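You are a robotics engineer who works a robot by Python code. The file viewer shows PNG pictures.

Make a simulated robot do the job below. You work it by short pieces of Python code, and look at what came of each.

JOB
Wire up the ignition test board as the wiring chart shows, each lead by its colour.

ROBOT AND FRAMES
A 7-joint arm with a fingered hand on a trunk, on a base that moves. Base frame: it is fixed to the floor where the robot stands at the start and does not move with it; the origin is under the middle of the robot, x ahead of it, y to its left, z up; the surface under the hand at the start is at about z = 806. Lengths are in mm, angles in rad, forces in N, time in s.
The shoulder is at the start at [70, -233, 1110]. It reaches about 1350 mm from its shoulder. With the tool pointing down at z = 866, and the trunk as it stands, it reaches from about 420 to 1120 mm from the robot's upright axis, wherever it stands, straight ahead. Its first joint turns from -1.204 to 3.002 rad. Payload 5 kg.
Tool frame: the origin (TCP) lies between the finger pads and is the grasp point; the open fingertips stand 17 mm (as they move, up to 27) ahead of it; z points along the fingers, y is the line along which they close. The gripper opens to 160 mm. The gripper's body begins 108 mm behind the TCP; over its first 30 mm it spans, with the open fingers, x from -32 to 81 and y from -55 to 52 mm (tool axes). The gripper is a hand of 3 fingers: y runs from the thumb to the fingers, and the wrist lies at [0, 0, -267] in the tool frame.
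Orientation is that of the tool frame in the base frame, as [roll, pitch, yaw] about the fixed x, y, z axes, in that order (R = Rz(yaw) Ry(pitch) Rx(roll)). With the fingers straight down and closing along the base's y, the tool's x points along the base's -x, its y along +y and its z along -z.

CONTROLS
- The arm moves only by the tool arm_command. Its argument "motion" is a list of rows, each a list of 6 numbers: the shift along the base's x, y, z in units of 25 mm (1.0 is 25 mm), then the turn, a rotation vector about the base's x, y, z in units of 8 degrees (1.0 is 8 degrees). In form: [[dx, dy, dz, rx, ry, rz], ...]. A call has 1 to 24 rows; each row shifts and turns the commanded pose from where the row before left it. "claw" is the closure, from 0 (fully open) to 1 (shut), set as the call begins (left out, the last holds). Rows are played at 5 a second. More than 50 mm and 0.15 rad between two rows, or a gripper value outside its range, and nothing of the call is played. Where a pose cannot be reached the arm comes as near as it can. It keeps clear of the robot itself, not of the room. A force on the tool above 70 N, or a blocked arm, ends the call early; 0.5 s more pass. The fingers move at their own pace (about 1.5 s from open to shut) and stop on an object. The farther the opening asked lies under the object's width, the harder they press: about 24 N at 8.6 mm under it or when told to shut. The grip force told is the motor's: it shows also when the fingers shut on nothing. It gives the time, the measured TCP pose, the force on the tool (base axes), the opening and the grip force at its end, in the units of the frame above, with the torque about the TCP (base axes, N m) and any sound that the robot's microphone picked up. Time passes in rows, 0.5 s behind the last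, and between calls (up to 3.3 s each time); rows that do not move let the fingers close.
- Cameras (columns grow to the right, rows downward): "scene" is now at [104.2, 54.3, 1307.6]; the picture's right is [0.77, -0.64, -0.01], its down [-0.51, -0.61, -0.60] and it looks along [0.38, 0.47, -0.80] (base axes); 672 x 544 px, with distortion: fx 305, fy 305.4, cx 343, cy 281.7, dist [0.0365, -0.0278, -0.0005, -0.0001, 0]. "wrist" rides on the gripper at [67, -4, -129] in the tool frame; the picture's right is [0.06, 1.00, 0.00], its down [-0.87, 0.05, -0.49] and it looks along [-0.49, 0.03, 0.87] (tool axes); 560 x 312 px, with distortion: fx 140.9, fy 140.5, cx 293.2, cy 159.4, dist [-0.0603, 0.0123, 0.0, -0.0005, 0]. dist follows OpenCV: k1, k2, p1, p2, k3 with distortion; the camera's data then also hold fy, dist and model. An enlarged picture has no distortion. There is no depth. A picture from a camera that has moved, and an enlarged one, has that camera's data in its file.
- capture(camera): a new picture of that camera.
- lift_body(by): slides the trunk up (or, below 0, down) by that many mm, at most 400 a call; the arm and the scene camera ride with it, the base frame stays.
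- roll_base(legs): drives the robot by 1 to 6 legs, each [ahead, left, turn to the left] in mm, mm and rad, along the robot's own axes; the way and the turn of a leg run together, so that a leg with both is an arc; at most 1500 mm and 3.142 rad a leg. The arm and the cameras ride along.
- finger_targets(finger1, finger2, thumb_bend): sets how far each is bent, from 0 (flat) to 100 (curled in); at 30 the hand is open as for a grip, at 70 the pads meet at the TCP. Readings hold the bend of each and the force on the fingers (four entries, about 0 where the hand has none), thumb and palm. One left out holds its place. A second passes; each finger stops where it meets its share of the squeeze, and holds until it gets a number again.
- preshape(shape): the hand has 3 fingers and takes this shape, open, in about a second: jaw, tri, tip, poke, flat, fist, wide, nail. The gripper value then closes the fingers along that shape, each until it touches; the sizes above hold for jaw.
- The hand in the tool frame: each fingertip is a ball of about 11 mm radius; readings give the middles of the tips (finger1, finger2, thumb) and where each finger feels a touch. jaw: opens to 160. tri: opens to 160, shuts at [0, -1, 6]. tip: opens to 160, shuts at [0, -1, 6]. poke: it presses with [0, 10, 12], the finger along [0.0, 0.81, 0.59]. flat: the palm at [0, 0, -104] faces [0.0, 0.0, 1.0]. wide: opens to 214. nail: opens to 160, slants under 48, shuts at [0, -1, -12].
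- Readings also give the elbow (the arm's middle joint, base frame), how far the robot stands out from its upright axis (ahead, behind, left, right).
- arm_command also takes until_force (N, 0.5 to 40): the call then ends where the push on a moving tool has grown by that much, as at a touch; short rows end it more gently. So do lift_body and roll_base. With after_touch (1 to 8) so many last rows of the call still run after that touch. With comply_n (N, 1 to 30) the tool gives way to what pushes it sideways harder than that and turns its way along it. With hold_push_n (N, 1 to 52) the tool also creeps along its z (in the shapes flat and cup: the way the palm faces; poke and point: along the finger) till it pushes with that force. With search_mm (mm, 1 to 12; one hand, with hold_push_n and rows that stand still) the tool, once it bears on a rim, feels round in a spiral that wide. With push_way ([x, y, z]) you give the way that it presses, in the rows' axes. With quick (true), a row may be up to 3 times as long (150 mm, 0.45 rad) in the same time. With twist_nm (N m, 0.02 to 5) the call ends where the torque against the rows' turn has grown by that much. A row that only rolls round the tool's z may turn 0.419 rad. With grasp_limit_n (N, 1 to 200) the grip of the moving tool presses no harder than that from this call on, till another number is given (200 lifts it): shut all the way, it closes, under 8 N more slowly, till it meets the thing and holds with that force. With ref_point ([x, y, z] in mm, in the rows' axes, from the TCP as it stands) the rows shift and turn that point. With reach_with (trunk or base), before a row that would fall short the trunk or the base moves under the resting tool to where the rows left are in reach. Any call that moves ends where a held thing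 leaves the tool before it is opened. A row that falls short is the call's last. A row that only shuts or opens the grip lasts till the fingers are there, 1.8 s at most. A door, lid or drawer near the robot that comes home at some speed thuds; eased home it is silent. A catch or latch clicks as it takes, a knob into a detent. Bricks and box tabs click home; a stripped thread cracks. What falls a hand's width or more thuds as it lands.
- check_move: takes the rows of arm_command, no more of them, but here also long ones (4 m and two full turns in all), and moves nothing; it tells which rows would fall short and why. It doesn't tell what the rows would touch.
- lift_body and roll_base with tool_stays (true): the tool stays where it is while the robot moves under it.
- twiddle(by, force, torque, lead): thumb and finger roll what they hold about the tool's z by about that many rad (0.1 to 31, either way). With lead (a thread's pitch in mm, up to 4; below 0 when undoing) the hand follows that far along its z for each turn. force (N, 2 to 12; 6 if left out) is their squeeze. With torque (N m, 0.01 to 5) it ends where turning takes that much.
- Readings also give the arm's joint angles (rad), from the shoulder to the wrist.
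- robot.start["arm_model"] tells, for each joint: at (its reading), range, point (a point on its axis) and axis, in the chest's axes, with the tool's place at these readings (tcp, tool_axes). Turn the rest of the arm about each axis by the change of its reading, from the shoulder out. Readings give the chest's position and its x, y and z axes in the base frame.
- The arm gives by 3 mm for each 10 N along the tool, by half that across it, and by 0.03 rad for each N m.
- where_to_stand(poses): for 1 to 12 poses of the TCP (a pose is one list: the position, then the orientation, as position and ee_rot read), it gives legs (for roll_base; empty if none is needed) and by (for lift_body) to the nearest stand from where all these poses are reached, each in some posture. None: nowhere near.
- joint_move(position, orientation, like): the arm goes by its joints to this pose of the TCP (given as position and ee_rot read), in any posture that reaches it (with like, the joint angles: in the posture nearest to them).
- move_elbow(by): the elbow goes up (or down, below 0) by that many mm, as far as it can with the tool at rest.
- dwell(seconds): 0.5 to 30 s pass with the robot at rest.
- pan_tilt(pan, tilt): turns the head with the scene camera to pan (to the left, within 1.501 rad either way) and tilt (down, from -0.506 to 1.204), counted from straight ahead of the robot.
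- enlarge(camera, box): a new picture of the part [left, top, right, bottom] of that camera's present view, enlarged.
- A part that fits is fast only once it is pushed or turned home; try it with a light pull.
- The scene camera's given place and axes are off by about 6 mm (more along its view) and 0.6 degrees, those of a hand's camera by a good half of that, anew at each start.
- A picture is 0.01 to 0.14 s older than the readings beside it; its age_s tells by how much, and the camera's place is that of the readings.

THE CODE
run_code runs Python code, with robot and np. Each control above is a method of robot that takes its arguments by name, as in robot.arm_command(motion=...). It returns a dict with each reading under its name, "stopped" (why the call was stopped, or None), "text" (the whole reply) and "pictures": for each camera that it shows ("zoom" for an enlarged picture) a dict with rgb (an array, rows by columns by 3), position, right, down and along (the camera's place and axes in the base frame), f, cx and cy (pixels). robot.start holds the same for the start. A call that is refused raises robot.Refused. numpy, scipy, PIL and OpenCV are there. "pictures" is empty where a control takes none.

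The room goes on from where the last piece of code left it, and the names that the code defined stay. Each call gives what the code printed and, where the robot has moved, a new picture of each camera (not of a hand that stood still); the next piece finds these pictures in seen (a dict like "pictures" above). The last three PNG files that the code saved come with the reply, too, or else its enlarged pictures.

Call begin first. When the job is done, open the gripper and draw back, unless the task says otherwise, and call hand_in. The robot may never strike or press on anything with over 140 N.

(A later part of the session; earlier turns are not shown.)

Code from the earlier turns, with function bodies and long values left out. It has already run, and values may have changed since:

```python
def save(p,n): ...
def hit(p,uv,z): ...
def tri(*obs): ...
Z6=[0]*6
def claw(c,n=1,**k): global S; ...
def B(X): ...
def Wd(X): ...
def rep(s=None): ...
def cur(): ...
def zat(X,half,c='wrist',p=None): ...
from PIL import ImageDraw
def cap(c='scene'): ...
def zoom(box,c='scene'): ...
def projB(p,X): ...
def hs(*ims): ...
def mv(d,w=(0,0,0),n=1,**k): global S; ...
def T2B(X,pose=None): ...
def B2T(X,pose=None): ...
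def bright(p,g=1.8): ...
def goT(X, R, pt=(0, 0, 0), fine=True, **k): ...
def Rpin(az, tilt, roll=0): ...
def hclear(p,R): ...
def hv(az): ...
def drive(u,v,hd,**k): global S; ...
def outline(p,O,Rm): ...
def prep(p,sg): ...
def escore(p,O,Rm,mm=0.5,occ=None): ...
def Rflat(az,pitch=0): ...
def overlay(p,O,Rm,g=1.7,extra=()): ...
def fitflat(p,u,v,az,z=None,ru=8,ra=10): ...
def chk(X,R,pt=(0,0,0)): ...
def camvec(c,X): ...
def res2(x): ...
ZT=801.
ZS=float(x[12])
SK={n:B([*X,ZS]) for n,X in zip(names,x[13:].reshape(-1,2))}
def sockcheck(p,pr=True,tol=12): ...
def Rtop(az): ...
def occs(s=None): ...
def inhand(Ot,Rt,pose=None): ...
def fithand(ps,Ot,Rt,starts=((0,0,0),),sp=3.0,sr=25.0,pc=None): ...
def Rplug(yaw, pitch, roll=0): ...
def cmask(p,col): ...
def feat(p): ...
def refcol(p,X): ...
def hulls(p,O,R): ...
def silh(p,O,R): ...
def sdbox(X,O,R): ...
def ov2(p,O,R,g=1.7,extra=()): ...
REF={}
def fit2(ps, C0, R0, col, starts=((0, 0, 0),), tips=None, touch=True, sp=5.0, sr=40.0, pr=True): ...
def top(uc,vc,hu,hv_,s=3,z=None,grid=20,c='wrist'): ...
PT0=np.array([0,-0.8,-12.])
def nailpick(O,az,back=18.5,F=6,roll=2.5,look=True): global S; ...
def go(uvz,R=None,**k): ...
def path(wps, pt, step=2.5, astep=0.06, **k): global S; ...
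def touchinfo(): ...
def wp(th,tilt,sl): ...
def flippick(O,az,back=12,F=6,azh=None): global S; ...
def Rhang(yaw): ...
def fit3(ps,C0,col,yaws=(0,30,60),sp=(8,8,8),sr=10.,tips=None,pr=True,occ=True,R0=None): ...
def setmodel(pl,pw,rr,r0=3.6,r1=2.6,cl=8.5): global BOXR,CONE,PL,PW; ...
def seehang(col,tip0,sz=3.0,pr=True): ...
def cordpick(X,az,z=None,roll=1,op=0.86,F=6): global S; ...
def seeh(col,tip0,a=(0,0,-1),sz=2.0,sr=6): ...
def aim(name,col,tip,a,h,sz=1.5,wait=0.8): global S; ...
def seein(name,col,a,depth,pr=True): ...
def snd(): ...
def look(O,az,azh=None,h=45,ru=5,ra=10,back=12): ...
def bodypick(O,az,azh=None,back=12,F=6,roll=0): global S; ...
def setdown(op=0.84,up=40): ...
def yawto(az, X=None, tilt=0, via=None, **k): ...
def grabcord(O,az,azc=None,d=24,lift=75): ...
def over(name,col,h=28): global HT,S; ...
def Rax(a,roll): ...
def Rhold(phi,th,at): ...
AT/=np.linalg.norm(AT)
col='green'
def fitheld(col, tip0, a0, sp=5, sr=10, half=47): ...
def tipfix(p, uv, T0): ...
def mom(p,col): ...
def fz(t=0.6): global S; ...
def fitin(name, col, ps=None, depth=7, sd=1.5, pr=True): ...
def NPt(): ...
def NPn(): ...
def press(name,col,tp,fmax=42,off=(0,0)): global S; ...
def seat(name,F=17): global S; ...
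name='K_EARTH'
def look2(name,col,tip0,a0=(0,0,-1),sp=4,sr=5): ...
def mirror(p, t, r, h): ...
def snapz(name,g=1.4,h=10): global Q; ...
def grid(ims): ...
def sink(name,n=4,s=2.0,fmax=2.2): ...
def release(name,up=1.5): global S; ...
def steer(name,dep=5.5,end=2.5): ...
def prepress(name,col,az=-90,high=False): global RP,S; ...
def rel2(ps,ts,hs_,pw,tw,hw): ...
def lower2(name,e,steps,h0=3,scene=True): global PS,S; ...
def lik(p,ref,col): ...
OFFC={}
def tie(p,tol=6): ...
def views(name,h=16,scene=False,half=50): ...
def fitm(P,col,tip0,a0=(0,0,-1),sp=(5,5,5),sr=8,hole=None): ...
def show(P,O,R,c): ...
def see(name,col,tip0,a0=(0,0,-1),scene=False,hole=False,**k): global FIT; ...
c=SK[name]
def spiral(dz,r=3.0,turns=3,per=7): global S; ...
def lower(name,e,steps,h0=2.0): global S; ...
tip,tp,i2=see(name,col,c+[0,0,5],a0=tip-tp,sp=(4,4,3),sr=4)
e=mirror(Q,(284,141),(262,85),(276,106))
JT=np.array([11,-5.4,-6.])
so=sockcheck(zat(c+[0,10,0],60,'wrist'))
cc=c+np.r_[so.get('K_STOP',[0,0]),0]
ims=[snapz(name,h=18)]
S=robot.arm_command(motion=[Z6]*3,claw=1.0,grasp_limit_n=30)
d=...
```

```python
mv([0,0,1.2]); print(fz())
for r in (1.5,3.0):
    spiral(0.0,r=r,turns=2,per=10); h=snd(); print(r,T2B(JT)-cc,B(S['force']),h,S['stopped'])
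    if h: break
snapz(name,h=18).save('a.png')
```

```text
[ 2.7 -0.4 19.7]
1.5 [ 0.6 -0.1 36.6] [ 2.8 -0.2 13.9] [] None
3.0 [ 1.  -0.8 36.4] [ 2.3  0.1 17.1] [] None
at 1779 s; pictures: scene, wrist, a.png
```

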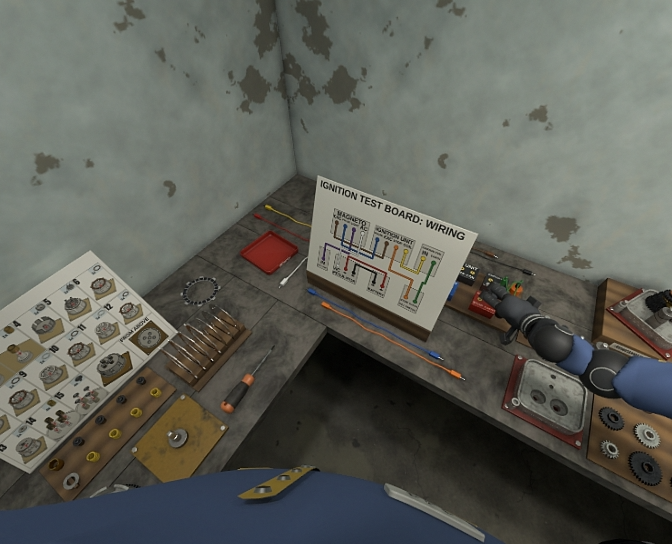

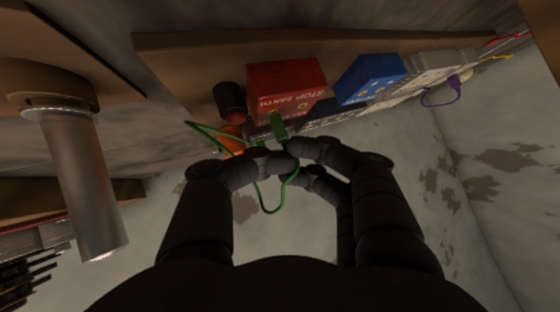

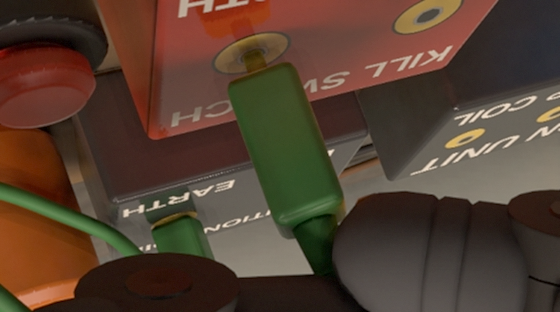

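```python
for i in range(4):
    spiral(2.0,r=1.5,turns=1,per=8); h=snd(); F=B(S['force']); print(T2B(JT)-cc,F,h,S['stopped'],S['width'])
    if h or F[2]>28: break
snapz(name,h=18).save('a.png')
```

```text
[ 1.4 -0.3 36.1] [ 2.9 -0.7 17.1] [] None 0.2
[ 0.9  0.5 34.8] [ 5.7 -1.6 22.2] [] None 0.2
[ 1.2  0.  34.5] [ 4.4 -0.3 25.7] [] None 0.2
[ 2.6  0.1 34.4] [ 4.8  0.2 26.8] [] None 0.2
at 1787 s; pictures: scene, wrist, a.png
```

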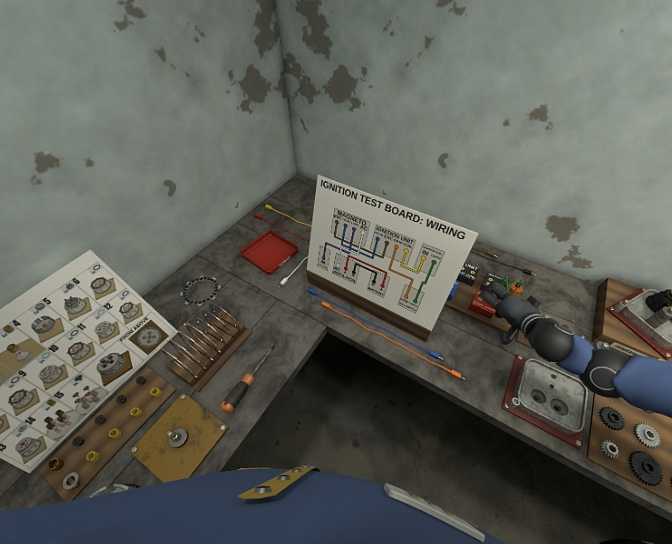

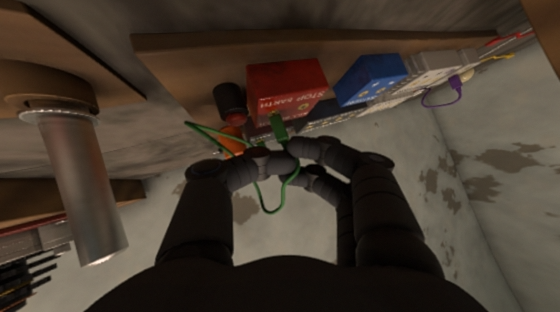

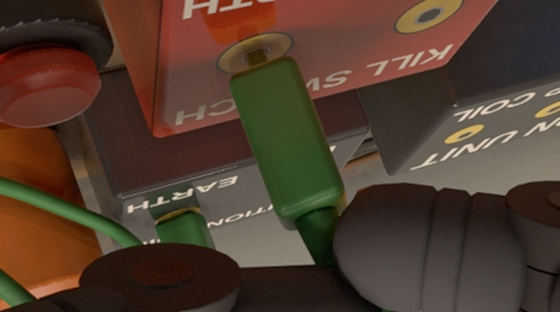

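```python
for i in range(8):
    F=B(S['force']); d=np.clip(F*0.35,-1.5,1.5); mv([d[0],d[1],0 if F[2]>20 else -1],n=2); h=snd(); print(T2B(JT)-cc,B(S['force']),h)
    if h: break
snapz(name,h=18).save('a.png')
```

```text
[ 3.   0.3 34.1] [ 4.2 -0.8 26.3] []
[ 3.7  0.3 30.6] [ 1.7  1.6 16.6] ['heard: snap']
at 1788 s; pictures: scene, wrist, a.png
```

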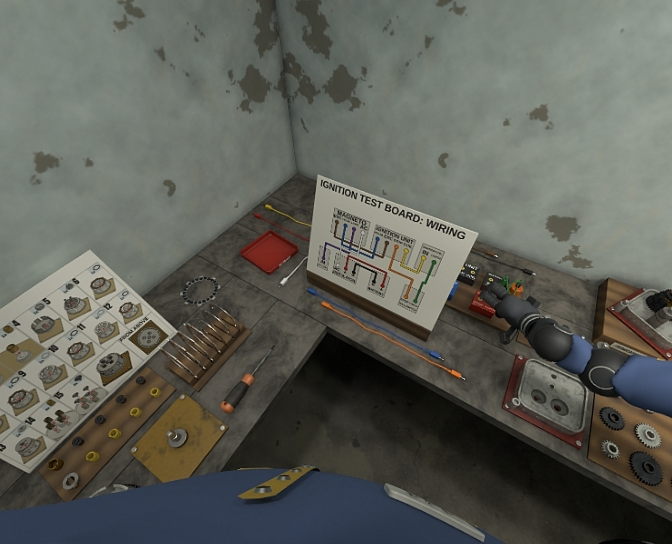

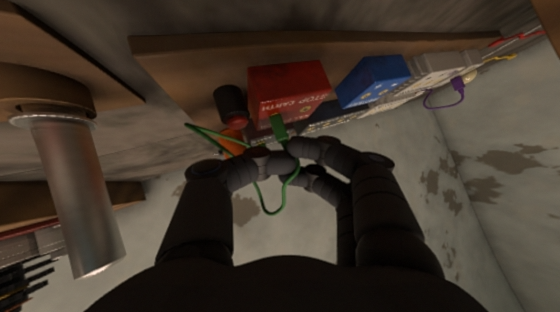

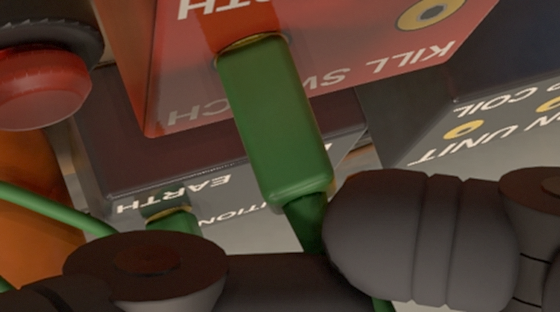

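```python
def letgo(name,phi):
    global S
    for i in range(5):
        if B(S['force'])[2]<2.5: break
        mv([0,0,min(4,0.45*B(S['force'])[2])],n=2)
    S=robot.arm_command(motion=[Z6]*3,claw=0.88,grasp_limit_n=6); claw(0.66,3)
    mv([0,0,14],n=4,until_force=4); X=T2B(PT0); R0=cur()[1]
    goT(X+[0,0,6],Rhold(phi,30,AT),PT0,step=8,astep=0.07,fine=False); goT(X+[0,0,12],Rhold(phi,0,AT),PT0,step=8,astep=0.07,fine=False)
    mv(hv(phi-27)*18,n=4,until_force=3); mv([0,0,60],n=8,until_force=3); print('up',B(S['force']),S['stopped'])
letgo(name,-150); rep()
I,p=top(500,130,110,130,s=3,z=ZS,grid=20); I.save('a.png')
```

```text
up [ 0.5  0.3 -1.4] None
t 1801.9 uvz [431.6 140.4 966.9] F [ 0.5  0.3 -1.4] w 54.6 g 0.1 stop None q [1.738, 0.876, -1.972, 1.902, -1.281, 0.012, 1.311] elb [ 300.3 -241.8 1453. ] {'chart': (83, 'hand'), 'shafts': (97, 'hand')}
at 1802 s; pictures: scene, wrist, a.png
```

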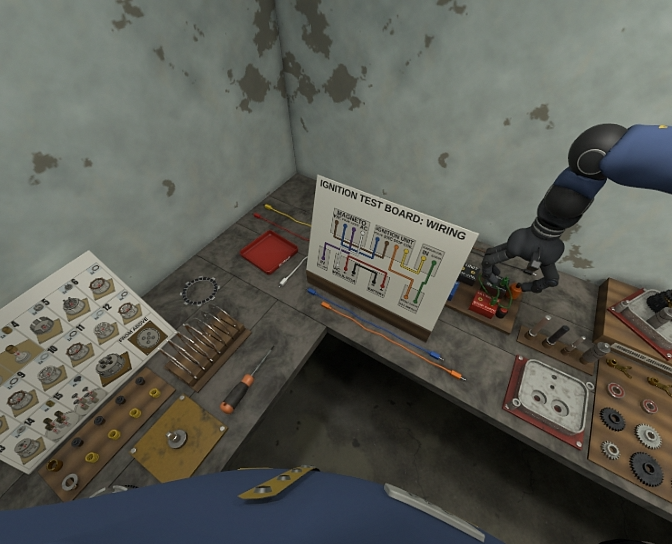

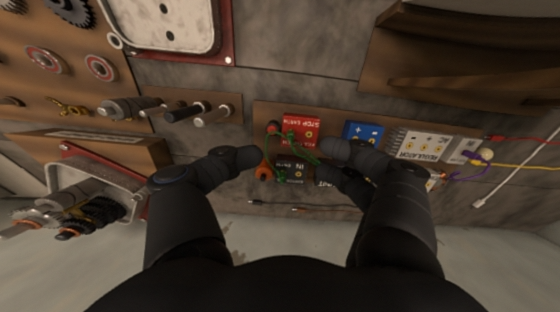

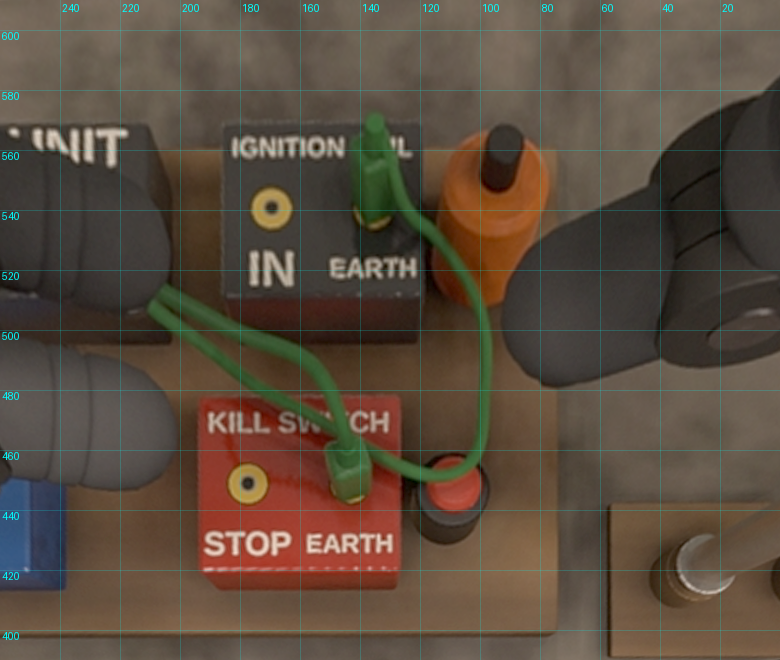

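```python
mv([0,-25,-10],n=6,claw=0.35,until_force=3); S=robot.dwell(seconds=1)
i0=bright(zoom([230,100,440,218],'wrist'),1.5); print(S['fingertips'])
hs(i0,bright(zat([480,150,900],55,'scene'),1.2)).save('a.png')
```

```text
[[15.2, 62.1, 5.5], [-15.3, 61.3, 5.9], [-0.1, -64.6, 4.1]]
at 1804 s; pictures: scene, wrist, a.png
```

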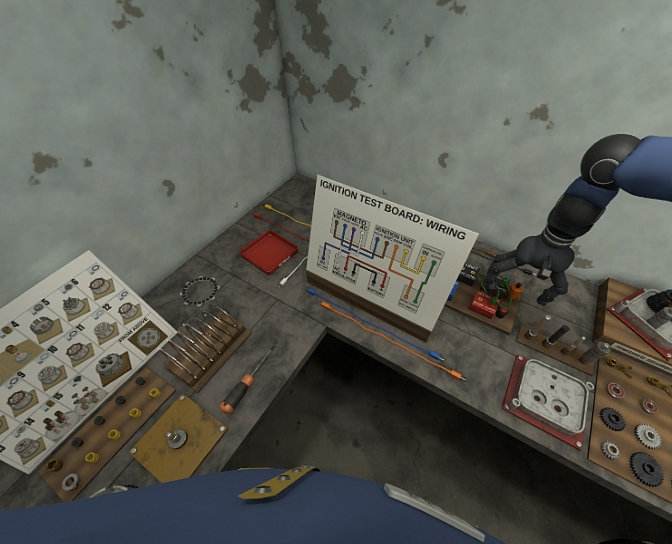

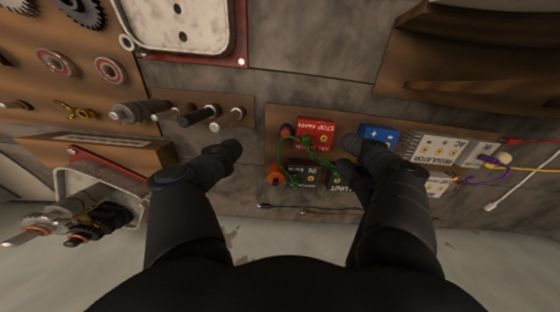

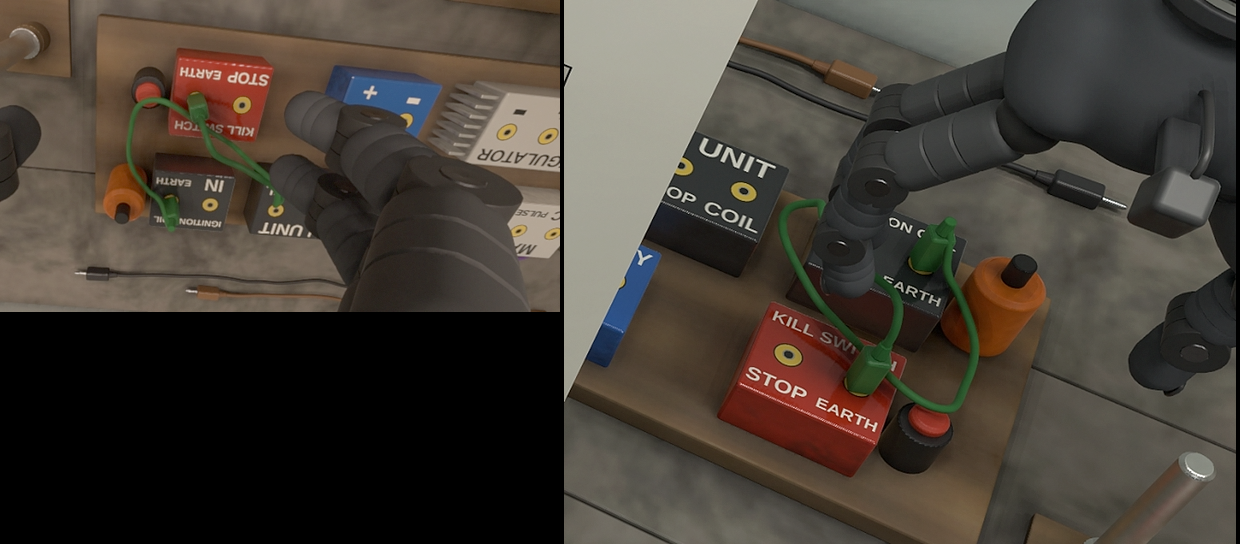

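```python
mv([0,0,50],n=5); drive(-210,211,20,tool_stays=True)
S=robot.preshape(shape='jaw'); claw(0.56,3); TT=np.array(S['fingertips'][2])
R=Rpin(-170,12,16); print([B(R@(np.array(t)-TT)) for t in S['fingertips']],hclear(Wd([699,75,813])-R@TT,R))
goT([690,75,930],R,TT,step=14); rep()
I,p=top(670,120,70,110,s=4,z=ZT+5,grid=10,c='scene'); I.save('a.png')
```

```text
(array([-206.3,  214.9]), np.float64(19.95748728613369)) None
[array([-29.9,  85.3,  21.8]), array([-0.8, 89.1, 27.2]), array([0., 0., 0.])] (34, 'wall', 3)
t 1818.2 uvz [684.3 118.9 950.1] F [-0.3 -0.1  0.6] w 70.1 g 0.1 stop None q [1.735, 1.045, -2.037, 1.785, -0.881, 0.007, 0.934] elb [ 388.3 -319.7 1434.7] {'wall': (45, 'hand')}
at 1818 s; pictures: scene, wrist, a.png
```

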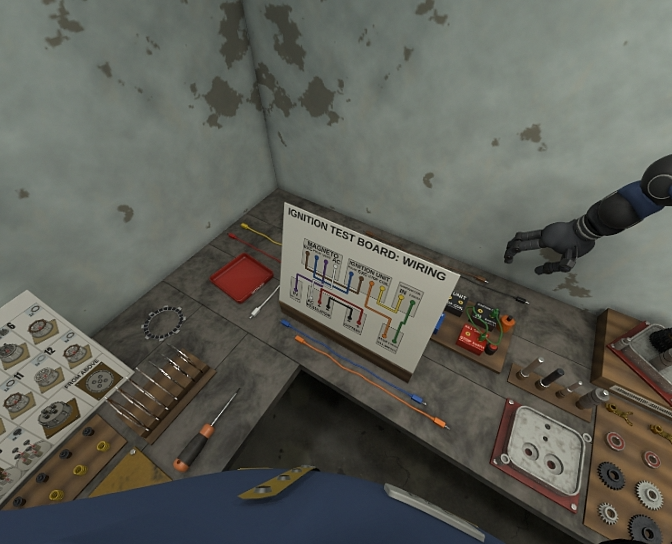

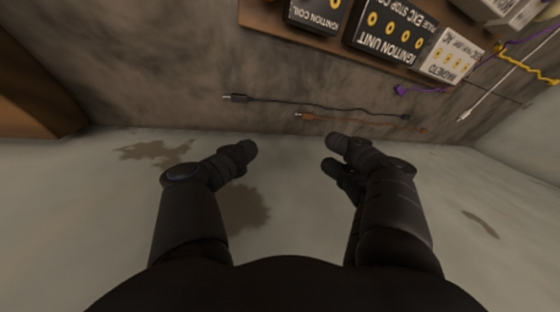

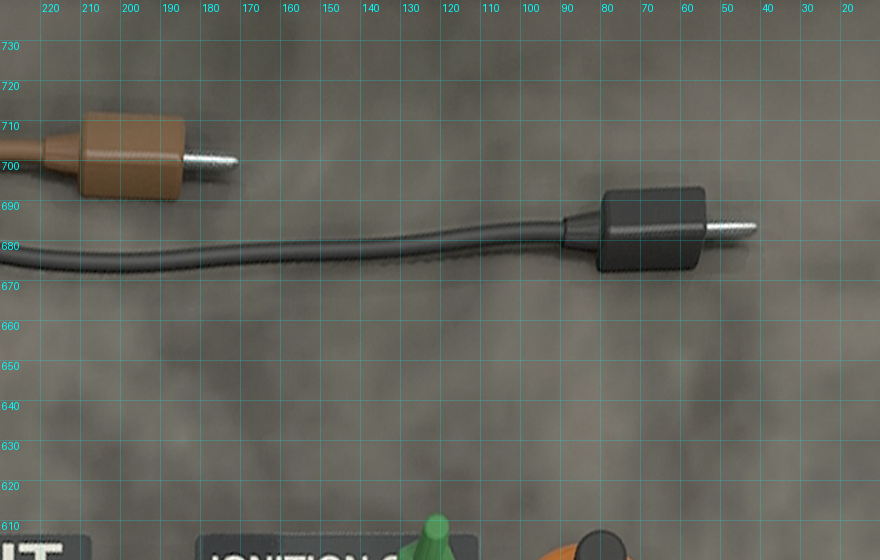

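```python
def sweep(X0,X1,R):
    global S
    TT=np.array(S['fingertips'][2]); goT([X0[0],X0[1],860],R,TT,step=14,fine=False); goT([X0[0],X0[1],826],R,TT,step=8); mv([0,0,-15],n=9,until_force=2); z=T2B(TT)[2]; print('down',round(z,1),bool(S['stopped']))
    if z<817:
        mv([0,0,0.8]); mv([X1[0]-X0[0],X1[1]-X0[1],0],n=int(np.hypot(X1[0]-X0[0],X1[1]-X0[1])/4)+1,until_force=5); print(T2B(TT),S['stopped'])
    mv([3,0,70],n=6)
sweep((703,76),(655,74),R)
goT([670,100,960],Rpin(-130,0),PT0,step=14,fine=False); S=robot.preshape(shape='nail'); claw(0.85,3)
goT([645,105,865],Rpin(-110,0),PT0,step=14)
I,p=top(645,85,45,60,s=5,z=ZT+5,grid=10); I.save('a.png'); rep()
```

```text
down 815.1 True
[652.1  73.2 814.5] None
t 1837.8 uvz [643.9 105.8 852.9] F [0.5 0.1 0. ] w 24.8 g 0.0 stop None q [1.714, 0.813, -2.206, 1.676, -1.033, 0.033, -0.031] elb [ 453.7 -207.5 1434. ] {'wall': (33, 'hand'), 'top': (85, 'hand')}
at 1838 s; pictures: scene, wrist, a.png
```

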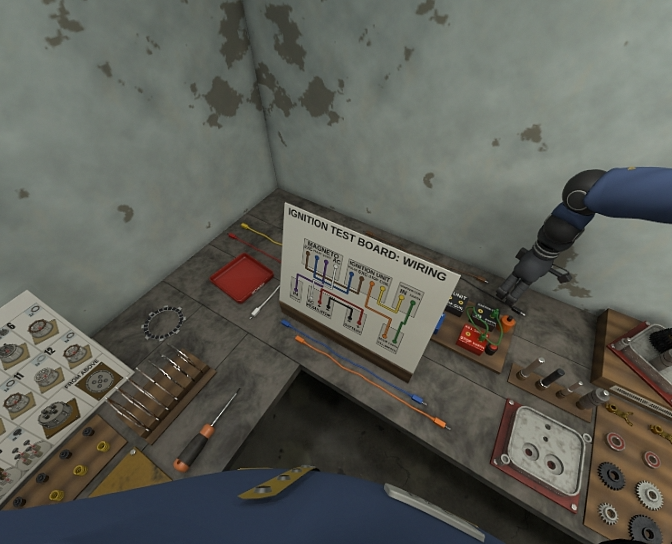

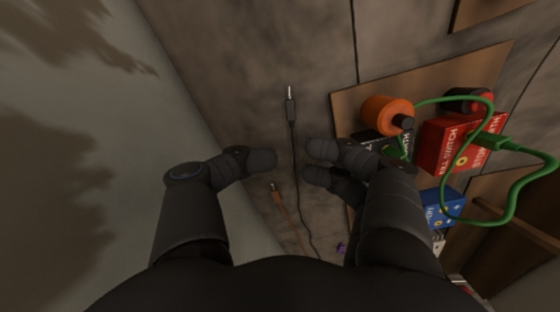

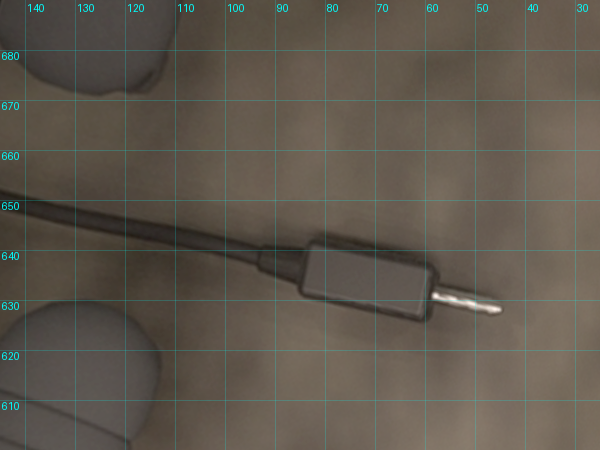

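```python
drive(-90,211,20,tool_stays=True)
O,az=look(np.array([631.5,58.5,ZT+6.]),-101.5,-101.5,back=40); i1=IMP
REF['black','wrist']=refcol(PLK,O-hv(az)*12); print(REF['black','wrist'])
def neck(O,az,azc=None,d=14,op=0.87,off=0,roll=1,lift=60):
    azc=az if azc is None else azc; J=O-hv(az)*33.5; cordpick(J-hv(azc)*d+hv(azc+90)*off,azc,O[2]-6,op=op,F=12,roll=roll)
    mv([0,0,lift],n=int(lift/8)); return bright(zoom([235,100,345,190],'wrist'),1.7)
i2=neck(O,az,op=0.89,off=2,roll=2.5); grid([i1,i2]); rep()
```

```text
(array([-93.8, 206.8]), np.float64(19.842895727107525)) None
plug [631.1  59.  807. ] -102.8 71
[ 0.1 -0.1  3.9]
down -0.2
shut 0.0 [[14.5, 5.9, -12.1], [-14.6, 4.6, -12.3], [-0.8, -10.9, -12.9]] [[13.7, -2.3, -9.0], None, [-0.5, -12.2, -2.2]] [1.7, 0.0, 0.1, 0.0, 3.9, 0.1]
t 1851.1 uvz [640.8 106.3 857.9] F [ 0.5 -0.6 -0.7] w 0.0 g 12.3 stop None q [1.655, 0.902, -2.126, 1.913, -1.087, -0.07, -0.026] elb [ 546.5 -258.5 1422.5] {'wall': (28, 'hand'), 'top': (84, 'hand')}
at 1851 s; pictures: scene, wrist, a.png
```

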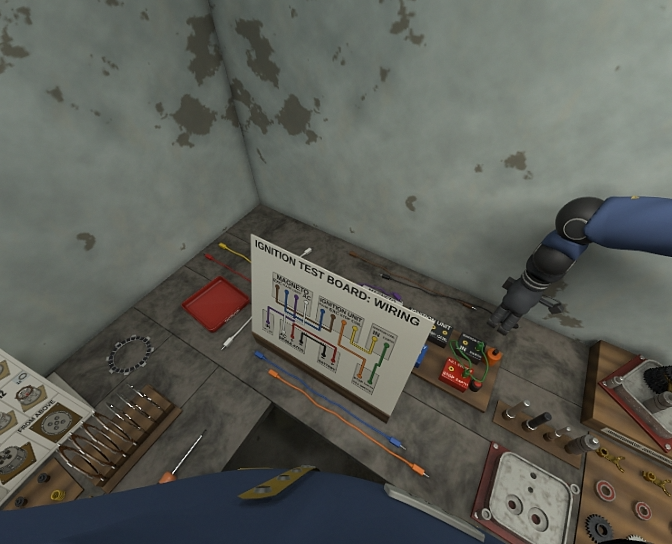

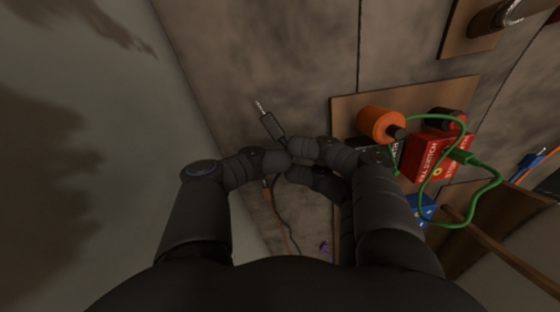

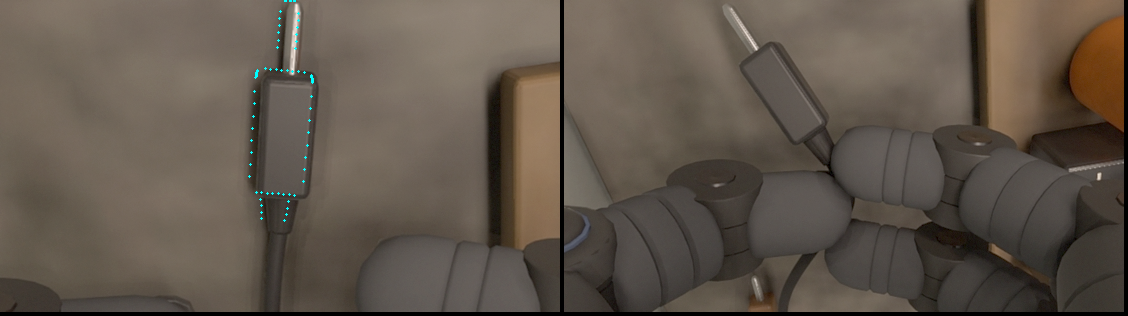

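```python
RL=Rpin(-100,0)
for X in ([630,220,1020],[620,380,1180],[610,460,1290]): goT(X,RL,PT0,step=14,fine=False)
rep(); print(chk([575,690,1280],RL,PT0)); S=robot.dwell(seconds=2)
p=zat([620,490,1050],120,'scene'); save(p,'a.png')
```

```text
t 1862.0 uvz [ 607.2  461.8 1277.9] F [ 0.7  0.6 -0.5] w 0.0 g 5.3 stop None q [2.211, 0.302, -1.995, 1.738, -1.255, 0.56, 0.346] elb [ 519.1   37.7 1719.3] {'wall': (67, 'hand')}
every row is in reach
fingertips at the last pose, as now bent (base frame): [[438.0, 765.0, 1279.0], [439.0, 795.0, 1278.0], [454.0, 780.0, 1280.0]]
at 1864 s; pictures: scene, wrist, a.png
```

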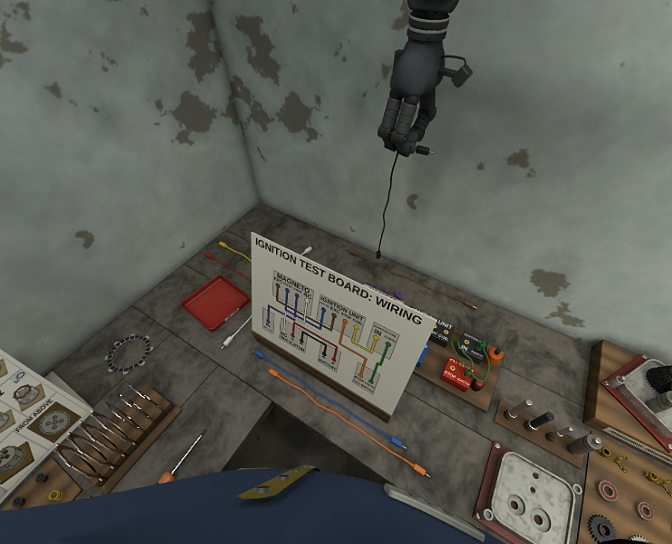

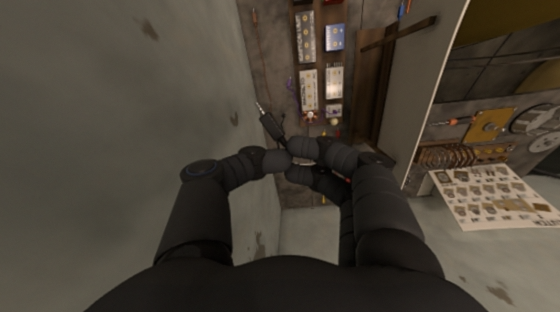

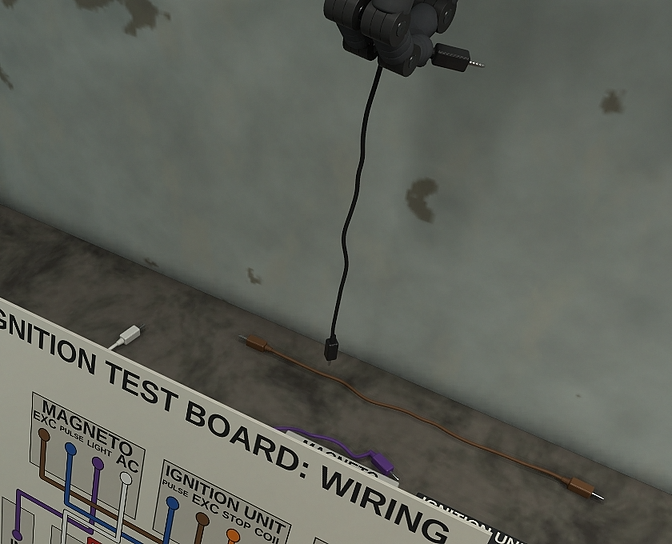

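```python
pw=zoom([235,90,345,180],'wrist'); w=cap('wrist')
X,res=tri((p,(484,65)),(w,(257,102.5))); TIP=B2T(B(X)); print('held tip',TIP,res)
def dangle(p,uv):
    X0=T2B(PT0); zs=np.arange(830,1000,2.); P=np.array([B(hit(p,uv,z)) for z in zs]); G=T2B([-25,-12,0]); i=np.argmin(np.linalg.norm(P[:,:2]-G[:2],axis=1)); print('dangle',P[i]-X0,np.linalg.norm(P[i,:2]-G[:2])); return P[i]-X0
DG=dangle(p,(329,363))
def stage(T,azd,R,DG,drag=40,run=170,zend=1030):
    # dangling tip touches down at T; the hand then goes off along azd
    X=np.array([T[0],T[1],ZT])-DG; h=hv(azd); L=-DG[2]
    goT([X[0],X[1],1285],R,PT0,step=14,fine=False); goT(X+[0,0,15],R,PT0,step=10,fine=False); robot.dwell(seconds=2)
    goT(X+h*5+[0,0,-6],R,PT0,step=6,fine=False); goT(X+h*75+[0,0,-40],R,PT0,step=10,fine=False)
    goT(X+h*run+[0,0,-75],R,PT0,step=10,fine=False); goT(np.r_[(X+h*(run+drag+40))[:2],zend],R,PT0,step=12,fine=False)
stage((590,728),-90,RL,DG); rep()
I,p=top(570,640,80,130,s=3,z=ZT+5,grid=20); I.save('a.png')
```

```text
held tip [ 51.  -34.2   1.3] [0.4 0.4]
dangle [  14.6   23.9 -371.6] 1.3243726081865925
t 1885.9 uvz [ 574.8  453.7 1015.6] F [ 0.3 -1.  -0.6] w 0.0 g 5.5 stop None q [1.955, 0.26, -2.164, 1.859, -1.002, 0.213, 0.497] elb [ 579.1   78.5 1592.9] {'wall': (95, 'upper')}
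at 1886 s; pictures: scene, wrist, a.png
```

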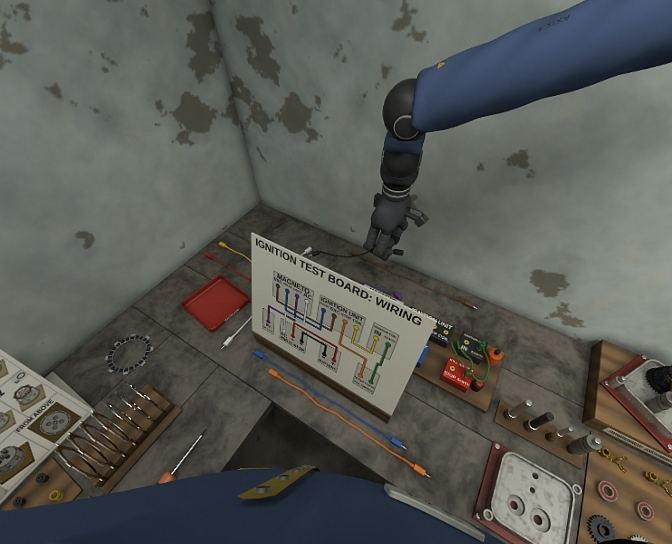

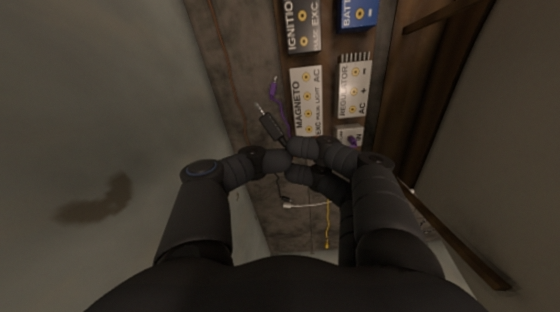

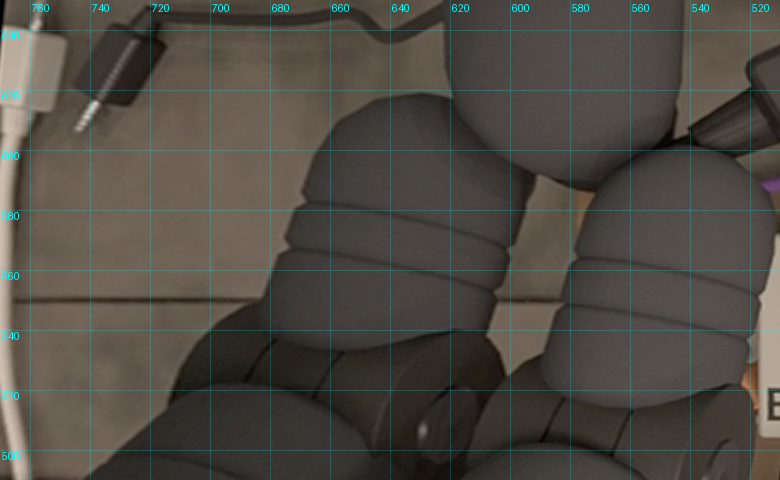

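```python
goT([540,400,950],RL,PT0,step=10,fine=False); goT([505,325,935],RL,PT0,step=8,fine=False)
name='R_MINUS'; col='black'; c=SK[name]; AH=(TIP-JT)/np.linalg.norm(TIP-JT); print(AH,np.linalg.norm(TIP-JT))
for phi in (-70,-80,-90,-100):
    R=Rhold(phi,64,AH); p0=Wd(c+[0,0,32])-R@JT; print(phi,hclear(p0,R),'cam',B(p0+R@[67,-4,-129]),'thumb',B(p0+R@[0,-38,-20])-c,B(R@AH).round(2).tolist())
rep()
```

```text
[ 0.8 -0.6  0.1] 49.86147984374425
-70 (64, 'top', 9) cam [461.4 248.7 893.9] thumb [36.7 -4.7 29.1] [0.1, -0.28, -0.95]
-80 (64, 'top', 9) cam [437.9 248.5 893.9] thumb [ 35.3 -11.   29.1] [0.05, -0.3, -0.95]
-90 (64, 'top', 9) cam [414.8 252.4 893.9] thumb [ 32.9 -17.   29.1] [0.0, -0.3, -0.95]
-100 (64, 'top', 9) cam [392.7 260.2 893.9] thumb [ 29.4 -22.5  29.1] [-0.05, -0.3, -0.95]
t 1891.4 uvz [504.5 325.4 922.1] F [0.2 0.1 0.3] w 0.0 g 4.8 stop None q [1.834, 0.433, -2.211, 2.11, -1.009, -0.051, 0.536] elb [ 605.1   -9.5 1518.2] {'wall': (71, 'upper'), 'chart': (95, 'hand')}
at 1892 s; pictures: scene, wrist
```

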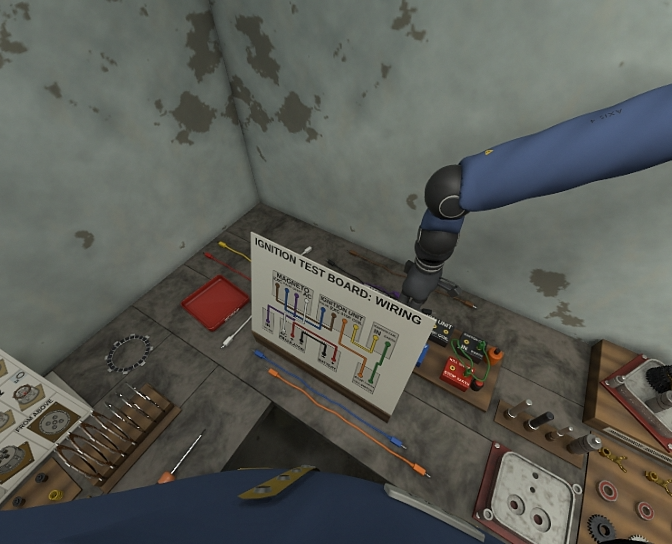

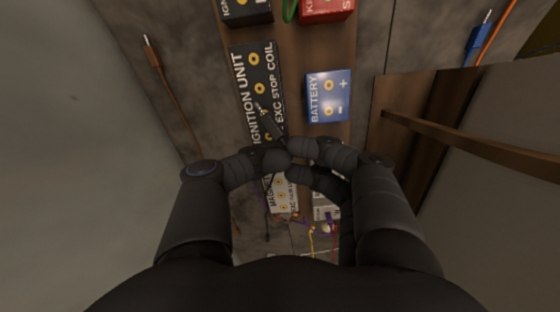

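```python
PHI=-85; RH=Rhold(PHI,64,AH); JT=TIP-46*AH
goT(c+[20,-20,60],Rhold(PHI,35,AH),TIP,step=12,astep=0.08,fine=False); goT(c+[0,0,30],RH,TIP,step=10,astep=0.08,fine=False); goT(c+[0,0,5],RH,TIP,step=5); S=robot.dwell(seconds=2); rep()
def mark(name,T=None,g=1.3,h=10):
    global Q
    Q=tie(zat(SK[name]+[0,0,h],47,'wrist')); I=bright(Q,g); d=ImageDraw.Draw(I)
    for X,cl in ((SK[name],(255,0,255)),(T2B(TIP),(0,255,255))):
        x,y=projB(Q,X)[0]; d.line([x-14,y,x-7,y],fill=cl); d.line([x+7,y,x+14,y],fill=cl); print(np.round([x,y]),end=' ')
    print(Q['rings']); return I
mark(name).save('a.png')
```

```text
t 1899.8 uvz [446.8 409.  909.9] F [-0.2 -0.7  0.9] w 0.0 g 5.0 stop None q [1.258, 0.927, -2.068, 2.143, 0.082, -0.073, 0.044] elb [ 519.2 -278.4 1283.6] {'chart': (83, 'hand'), 'top': (80, 'hand'), 'shafts': (103, 'fore')}
[240.  92.] [271. 123.] ['R_AC', 'R_PLUS']
at 1900 s; pictures: scene, wrist, a.png
```

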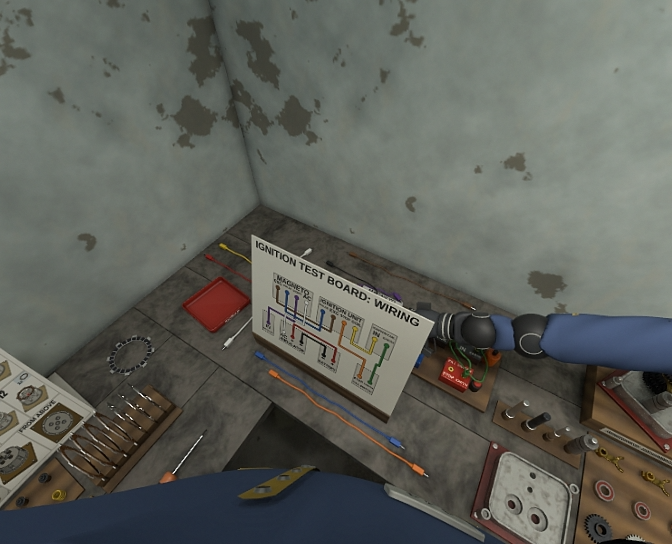

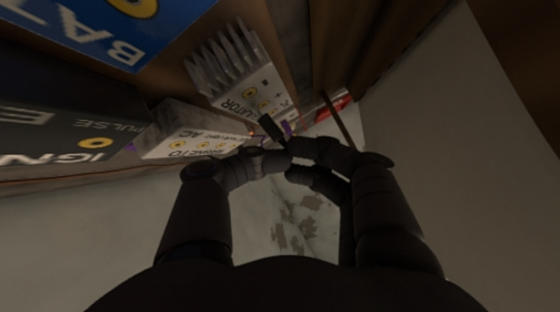

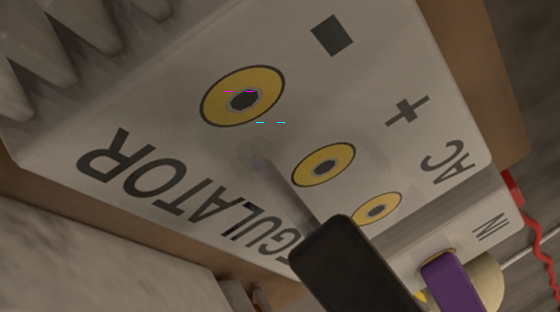

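```python
def tipq(uv):
    global TIP
    TIP=tipfix(Q,uv,TIP); e=T2B(TIP)-SK[name]; print('TIP',TIP,'e',e); return e
def touch(name,e,h0=2.5,down=6.5,F=1.2,wait=1.5):
    global S
    mv([-e[0],-e[1],h0-e[2]],n=8); S=robot.dwell(seconds=wait); i1=mark(name)
    mv([0,0,-down],n=13,until_force=F); st_=bool(S['stopped']); print('tip z',(T2B(TIP)-SK[name]),st_,fz()); grid([i1,mark(name)])
e=tipq((256,157)); touch(name,e)
```

```text
TIP [ 46.3 -36.4   0. ] e [2.8 1.1 8.9]
[262. 102.] [273. 118.] ['R_PLUS']
tip z [-1.4 -0.6  0.5] True [-0.2  0.7  1.7]
[263. 103.] [270. 100.] []
at 1906 s; pictures: scene, wrist, a.png
```

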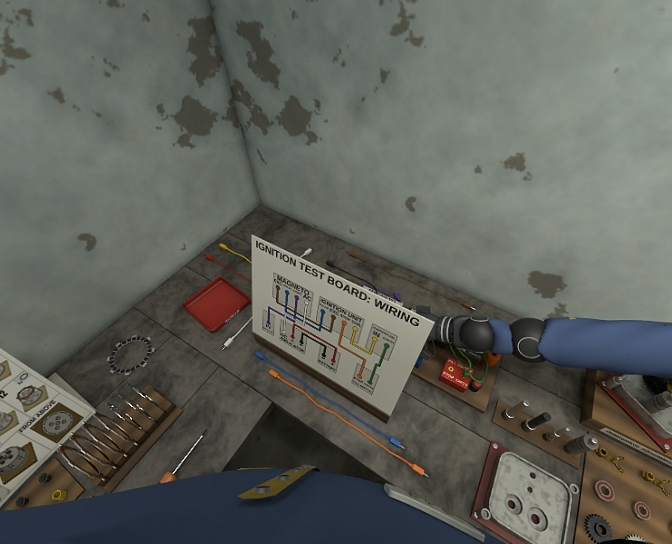

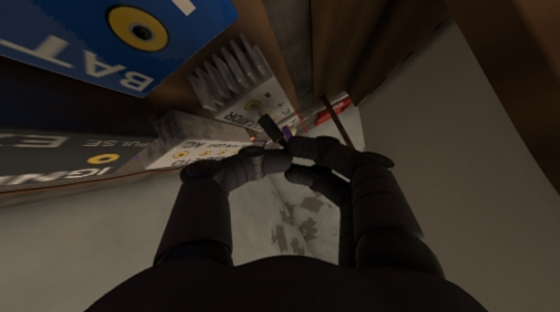

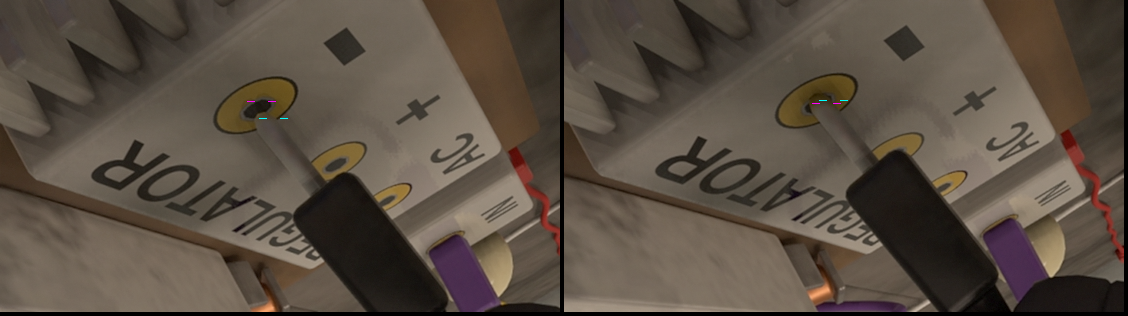

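```python
CR=np.array([11,-5.4,-6.])
def upright(name):
    global S,JT,CC
    CC=SK[name]+OFFC.get('wrist',np.zeros(3)); tipT=B2T(CC-[0,0,1]); a=tipT-CR; a/=np.linalg.norm(a); JT=tipT-46*a
    r0=T2B(JT)-CC; Lp=np.linalg.norm(r0); n=max(1,int(np.ceil(np.linalg.norm(r0[:2])/5))); log=[f'JT {JT} r0 {r0}']; ex=0
    for i in range(1,n+1):
        h=r0[:2]*(1-i/n); ex+=0.8 if B(S['force'])[2]<2.5 else -0.3
        mv(CC+np.r_[h,np.sqrt((Lp-ex)**2-h@h)]-T2B(JT),n=4); log.append(f'{T2B(JT)-CC}F{B(S["force"])[2]:.1f}')
    print(' '.join(log))
def home(name,nmax=26,fmax=30):
    global S
    S=robot.arm_command(motion=[Z6]*3,claw=1.0,grasp_limit_n=30); log=[]; ims=[snapz(name,h=18)]; ok=False
    for i in range(nmax):
        F=B(S['force']); X=T2B(JT)-CC
        d=np.clip(0.33*F[:2]*(F[2]>4)-(0.35 if F[2]<9 else 0.08)*X[:2],-1.3,1.3); dz=-1.6 if F[2]<18 else (-0.8 if F[2]<fmax-4 else 0)
        if i>=14 and i%3==2: spiral(0,r=1.5,turns=1,per=8)
        else: mv([d[0],d[1],dz],n=2)
        ok=any('snap' in x for x in snd()); F=B(S['force']); X=T2B(JT)-CC; log.append(f'{X[2]:.0f}/{F[2]:.0f}')
        if ok or X[2]<27 or F[2]>fmax+6 or S['stopped']: break
    if ok and F[2]<14: mv([0,0,-1.5],n=2); log.append(f'seat {B(S["force"])[2]:.0f}')
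    print(name,'SNAP' if ok else 'NO SNAP',' '.join(log),T2B(JT)-CC,B(S['force'])); ims.append(snapz(name,h=18)); grid(ims); return ok
upright(name); ok=home(name)
```

```text
JT [12.7 -6.9 -5.6] r0 [-5.8 12.2 43. ] [-2.2  8.8 42.4]F-0.2 [-1.7  4.4 42.1]F1.4 [-0.4  0.9 44.3]F0.2
R_MINUS SNAP 42/1 41/2 40/4 38/2 38/5 36/6 36/8 34/10 32/12 29/6 seat 10 [ 2.7 -2.1 29.3] [ 0.1 -0.1  9.6]
at 1920 s; pictures: scene, wrist, a.png
```

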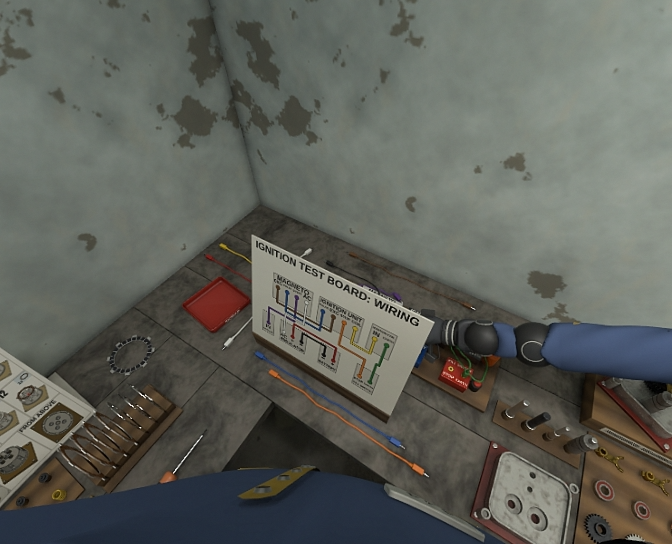

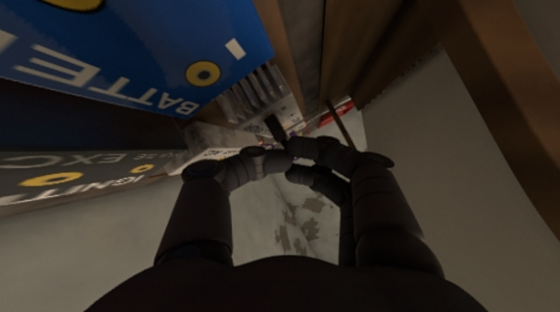

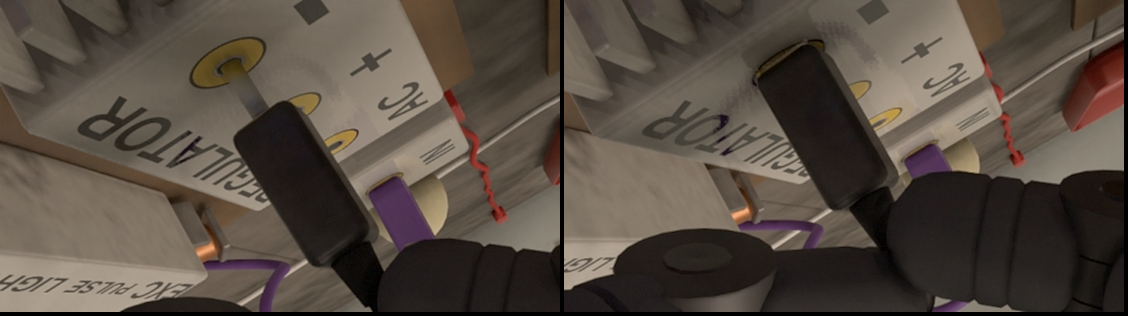

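```python
def letgo(phi):
    global S
    for i in range(5):
        if B(S['force'])[2]<2.5: break
        mv([0,0,min(4,0.45*B(S['force'])[2])],n=2)
    S=robot.arm_command(motion=[Z6]*4,claw=0.88,grasp_limit_n=6)
    mv([0,0,12],n=4,until_force=4); X=T2B(PT0)
    goT(X+[0,0,6],Rhold(phi,30,AH),PT0,step=8,astep=0.07,fine=False); claw(0.62,3); goT(X+[0,0,14],Rhold(phi,0,AH),PT0,step=8,astep=0.07,fine=False)
    mv(hv(phi-30)*16,n=4,until_force=3); mv([0,0,70],n=8,until_force=3,claw=0.45); print('up',B(S['force']),S['stopped'])
letgo(PHI); i0=bright(zat(c+[0,0,20],80,'wrist'),1.3)
goT([540,480,1010],Rpin(-90,0),PT0,step=16,fine=False); yawto(75,X=(600,620,960)); claw(0.86,2)
goT([600,635,880],Rpin(80,0),PT0,step=16); rep()
I,p=top(600,665,65,70,s=4,z=ZT+5,grid=10); hs(i0,I).save('a.png')
```

```text
up [ 0.3 -0.5  0.7] None
t 1946.9 uvz [600.2 634.  868.2] F [-0.3  0.5 -0.4] w 22.9 g 0.1 stop None q [1.766, -0.124, -2.334, 1.358, -0.827, 0.34, -2.655] elb [ 537.5  288.3 1485. ] {'wall': (72, 'hand'), 'top': (96, 'hand')}
at 1947 s; pictures: scene, wrist, a.png
```

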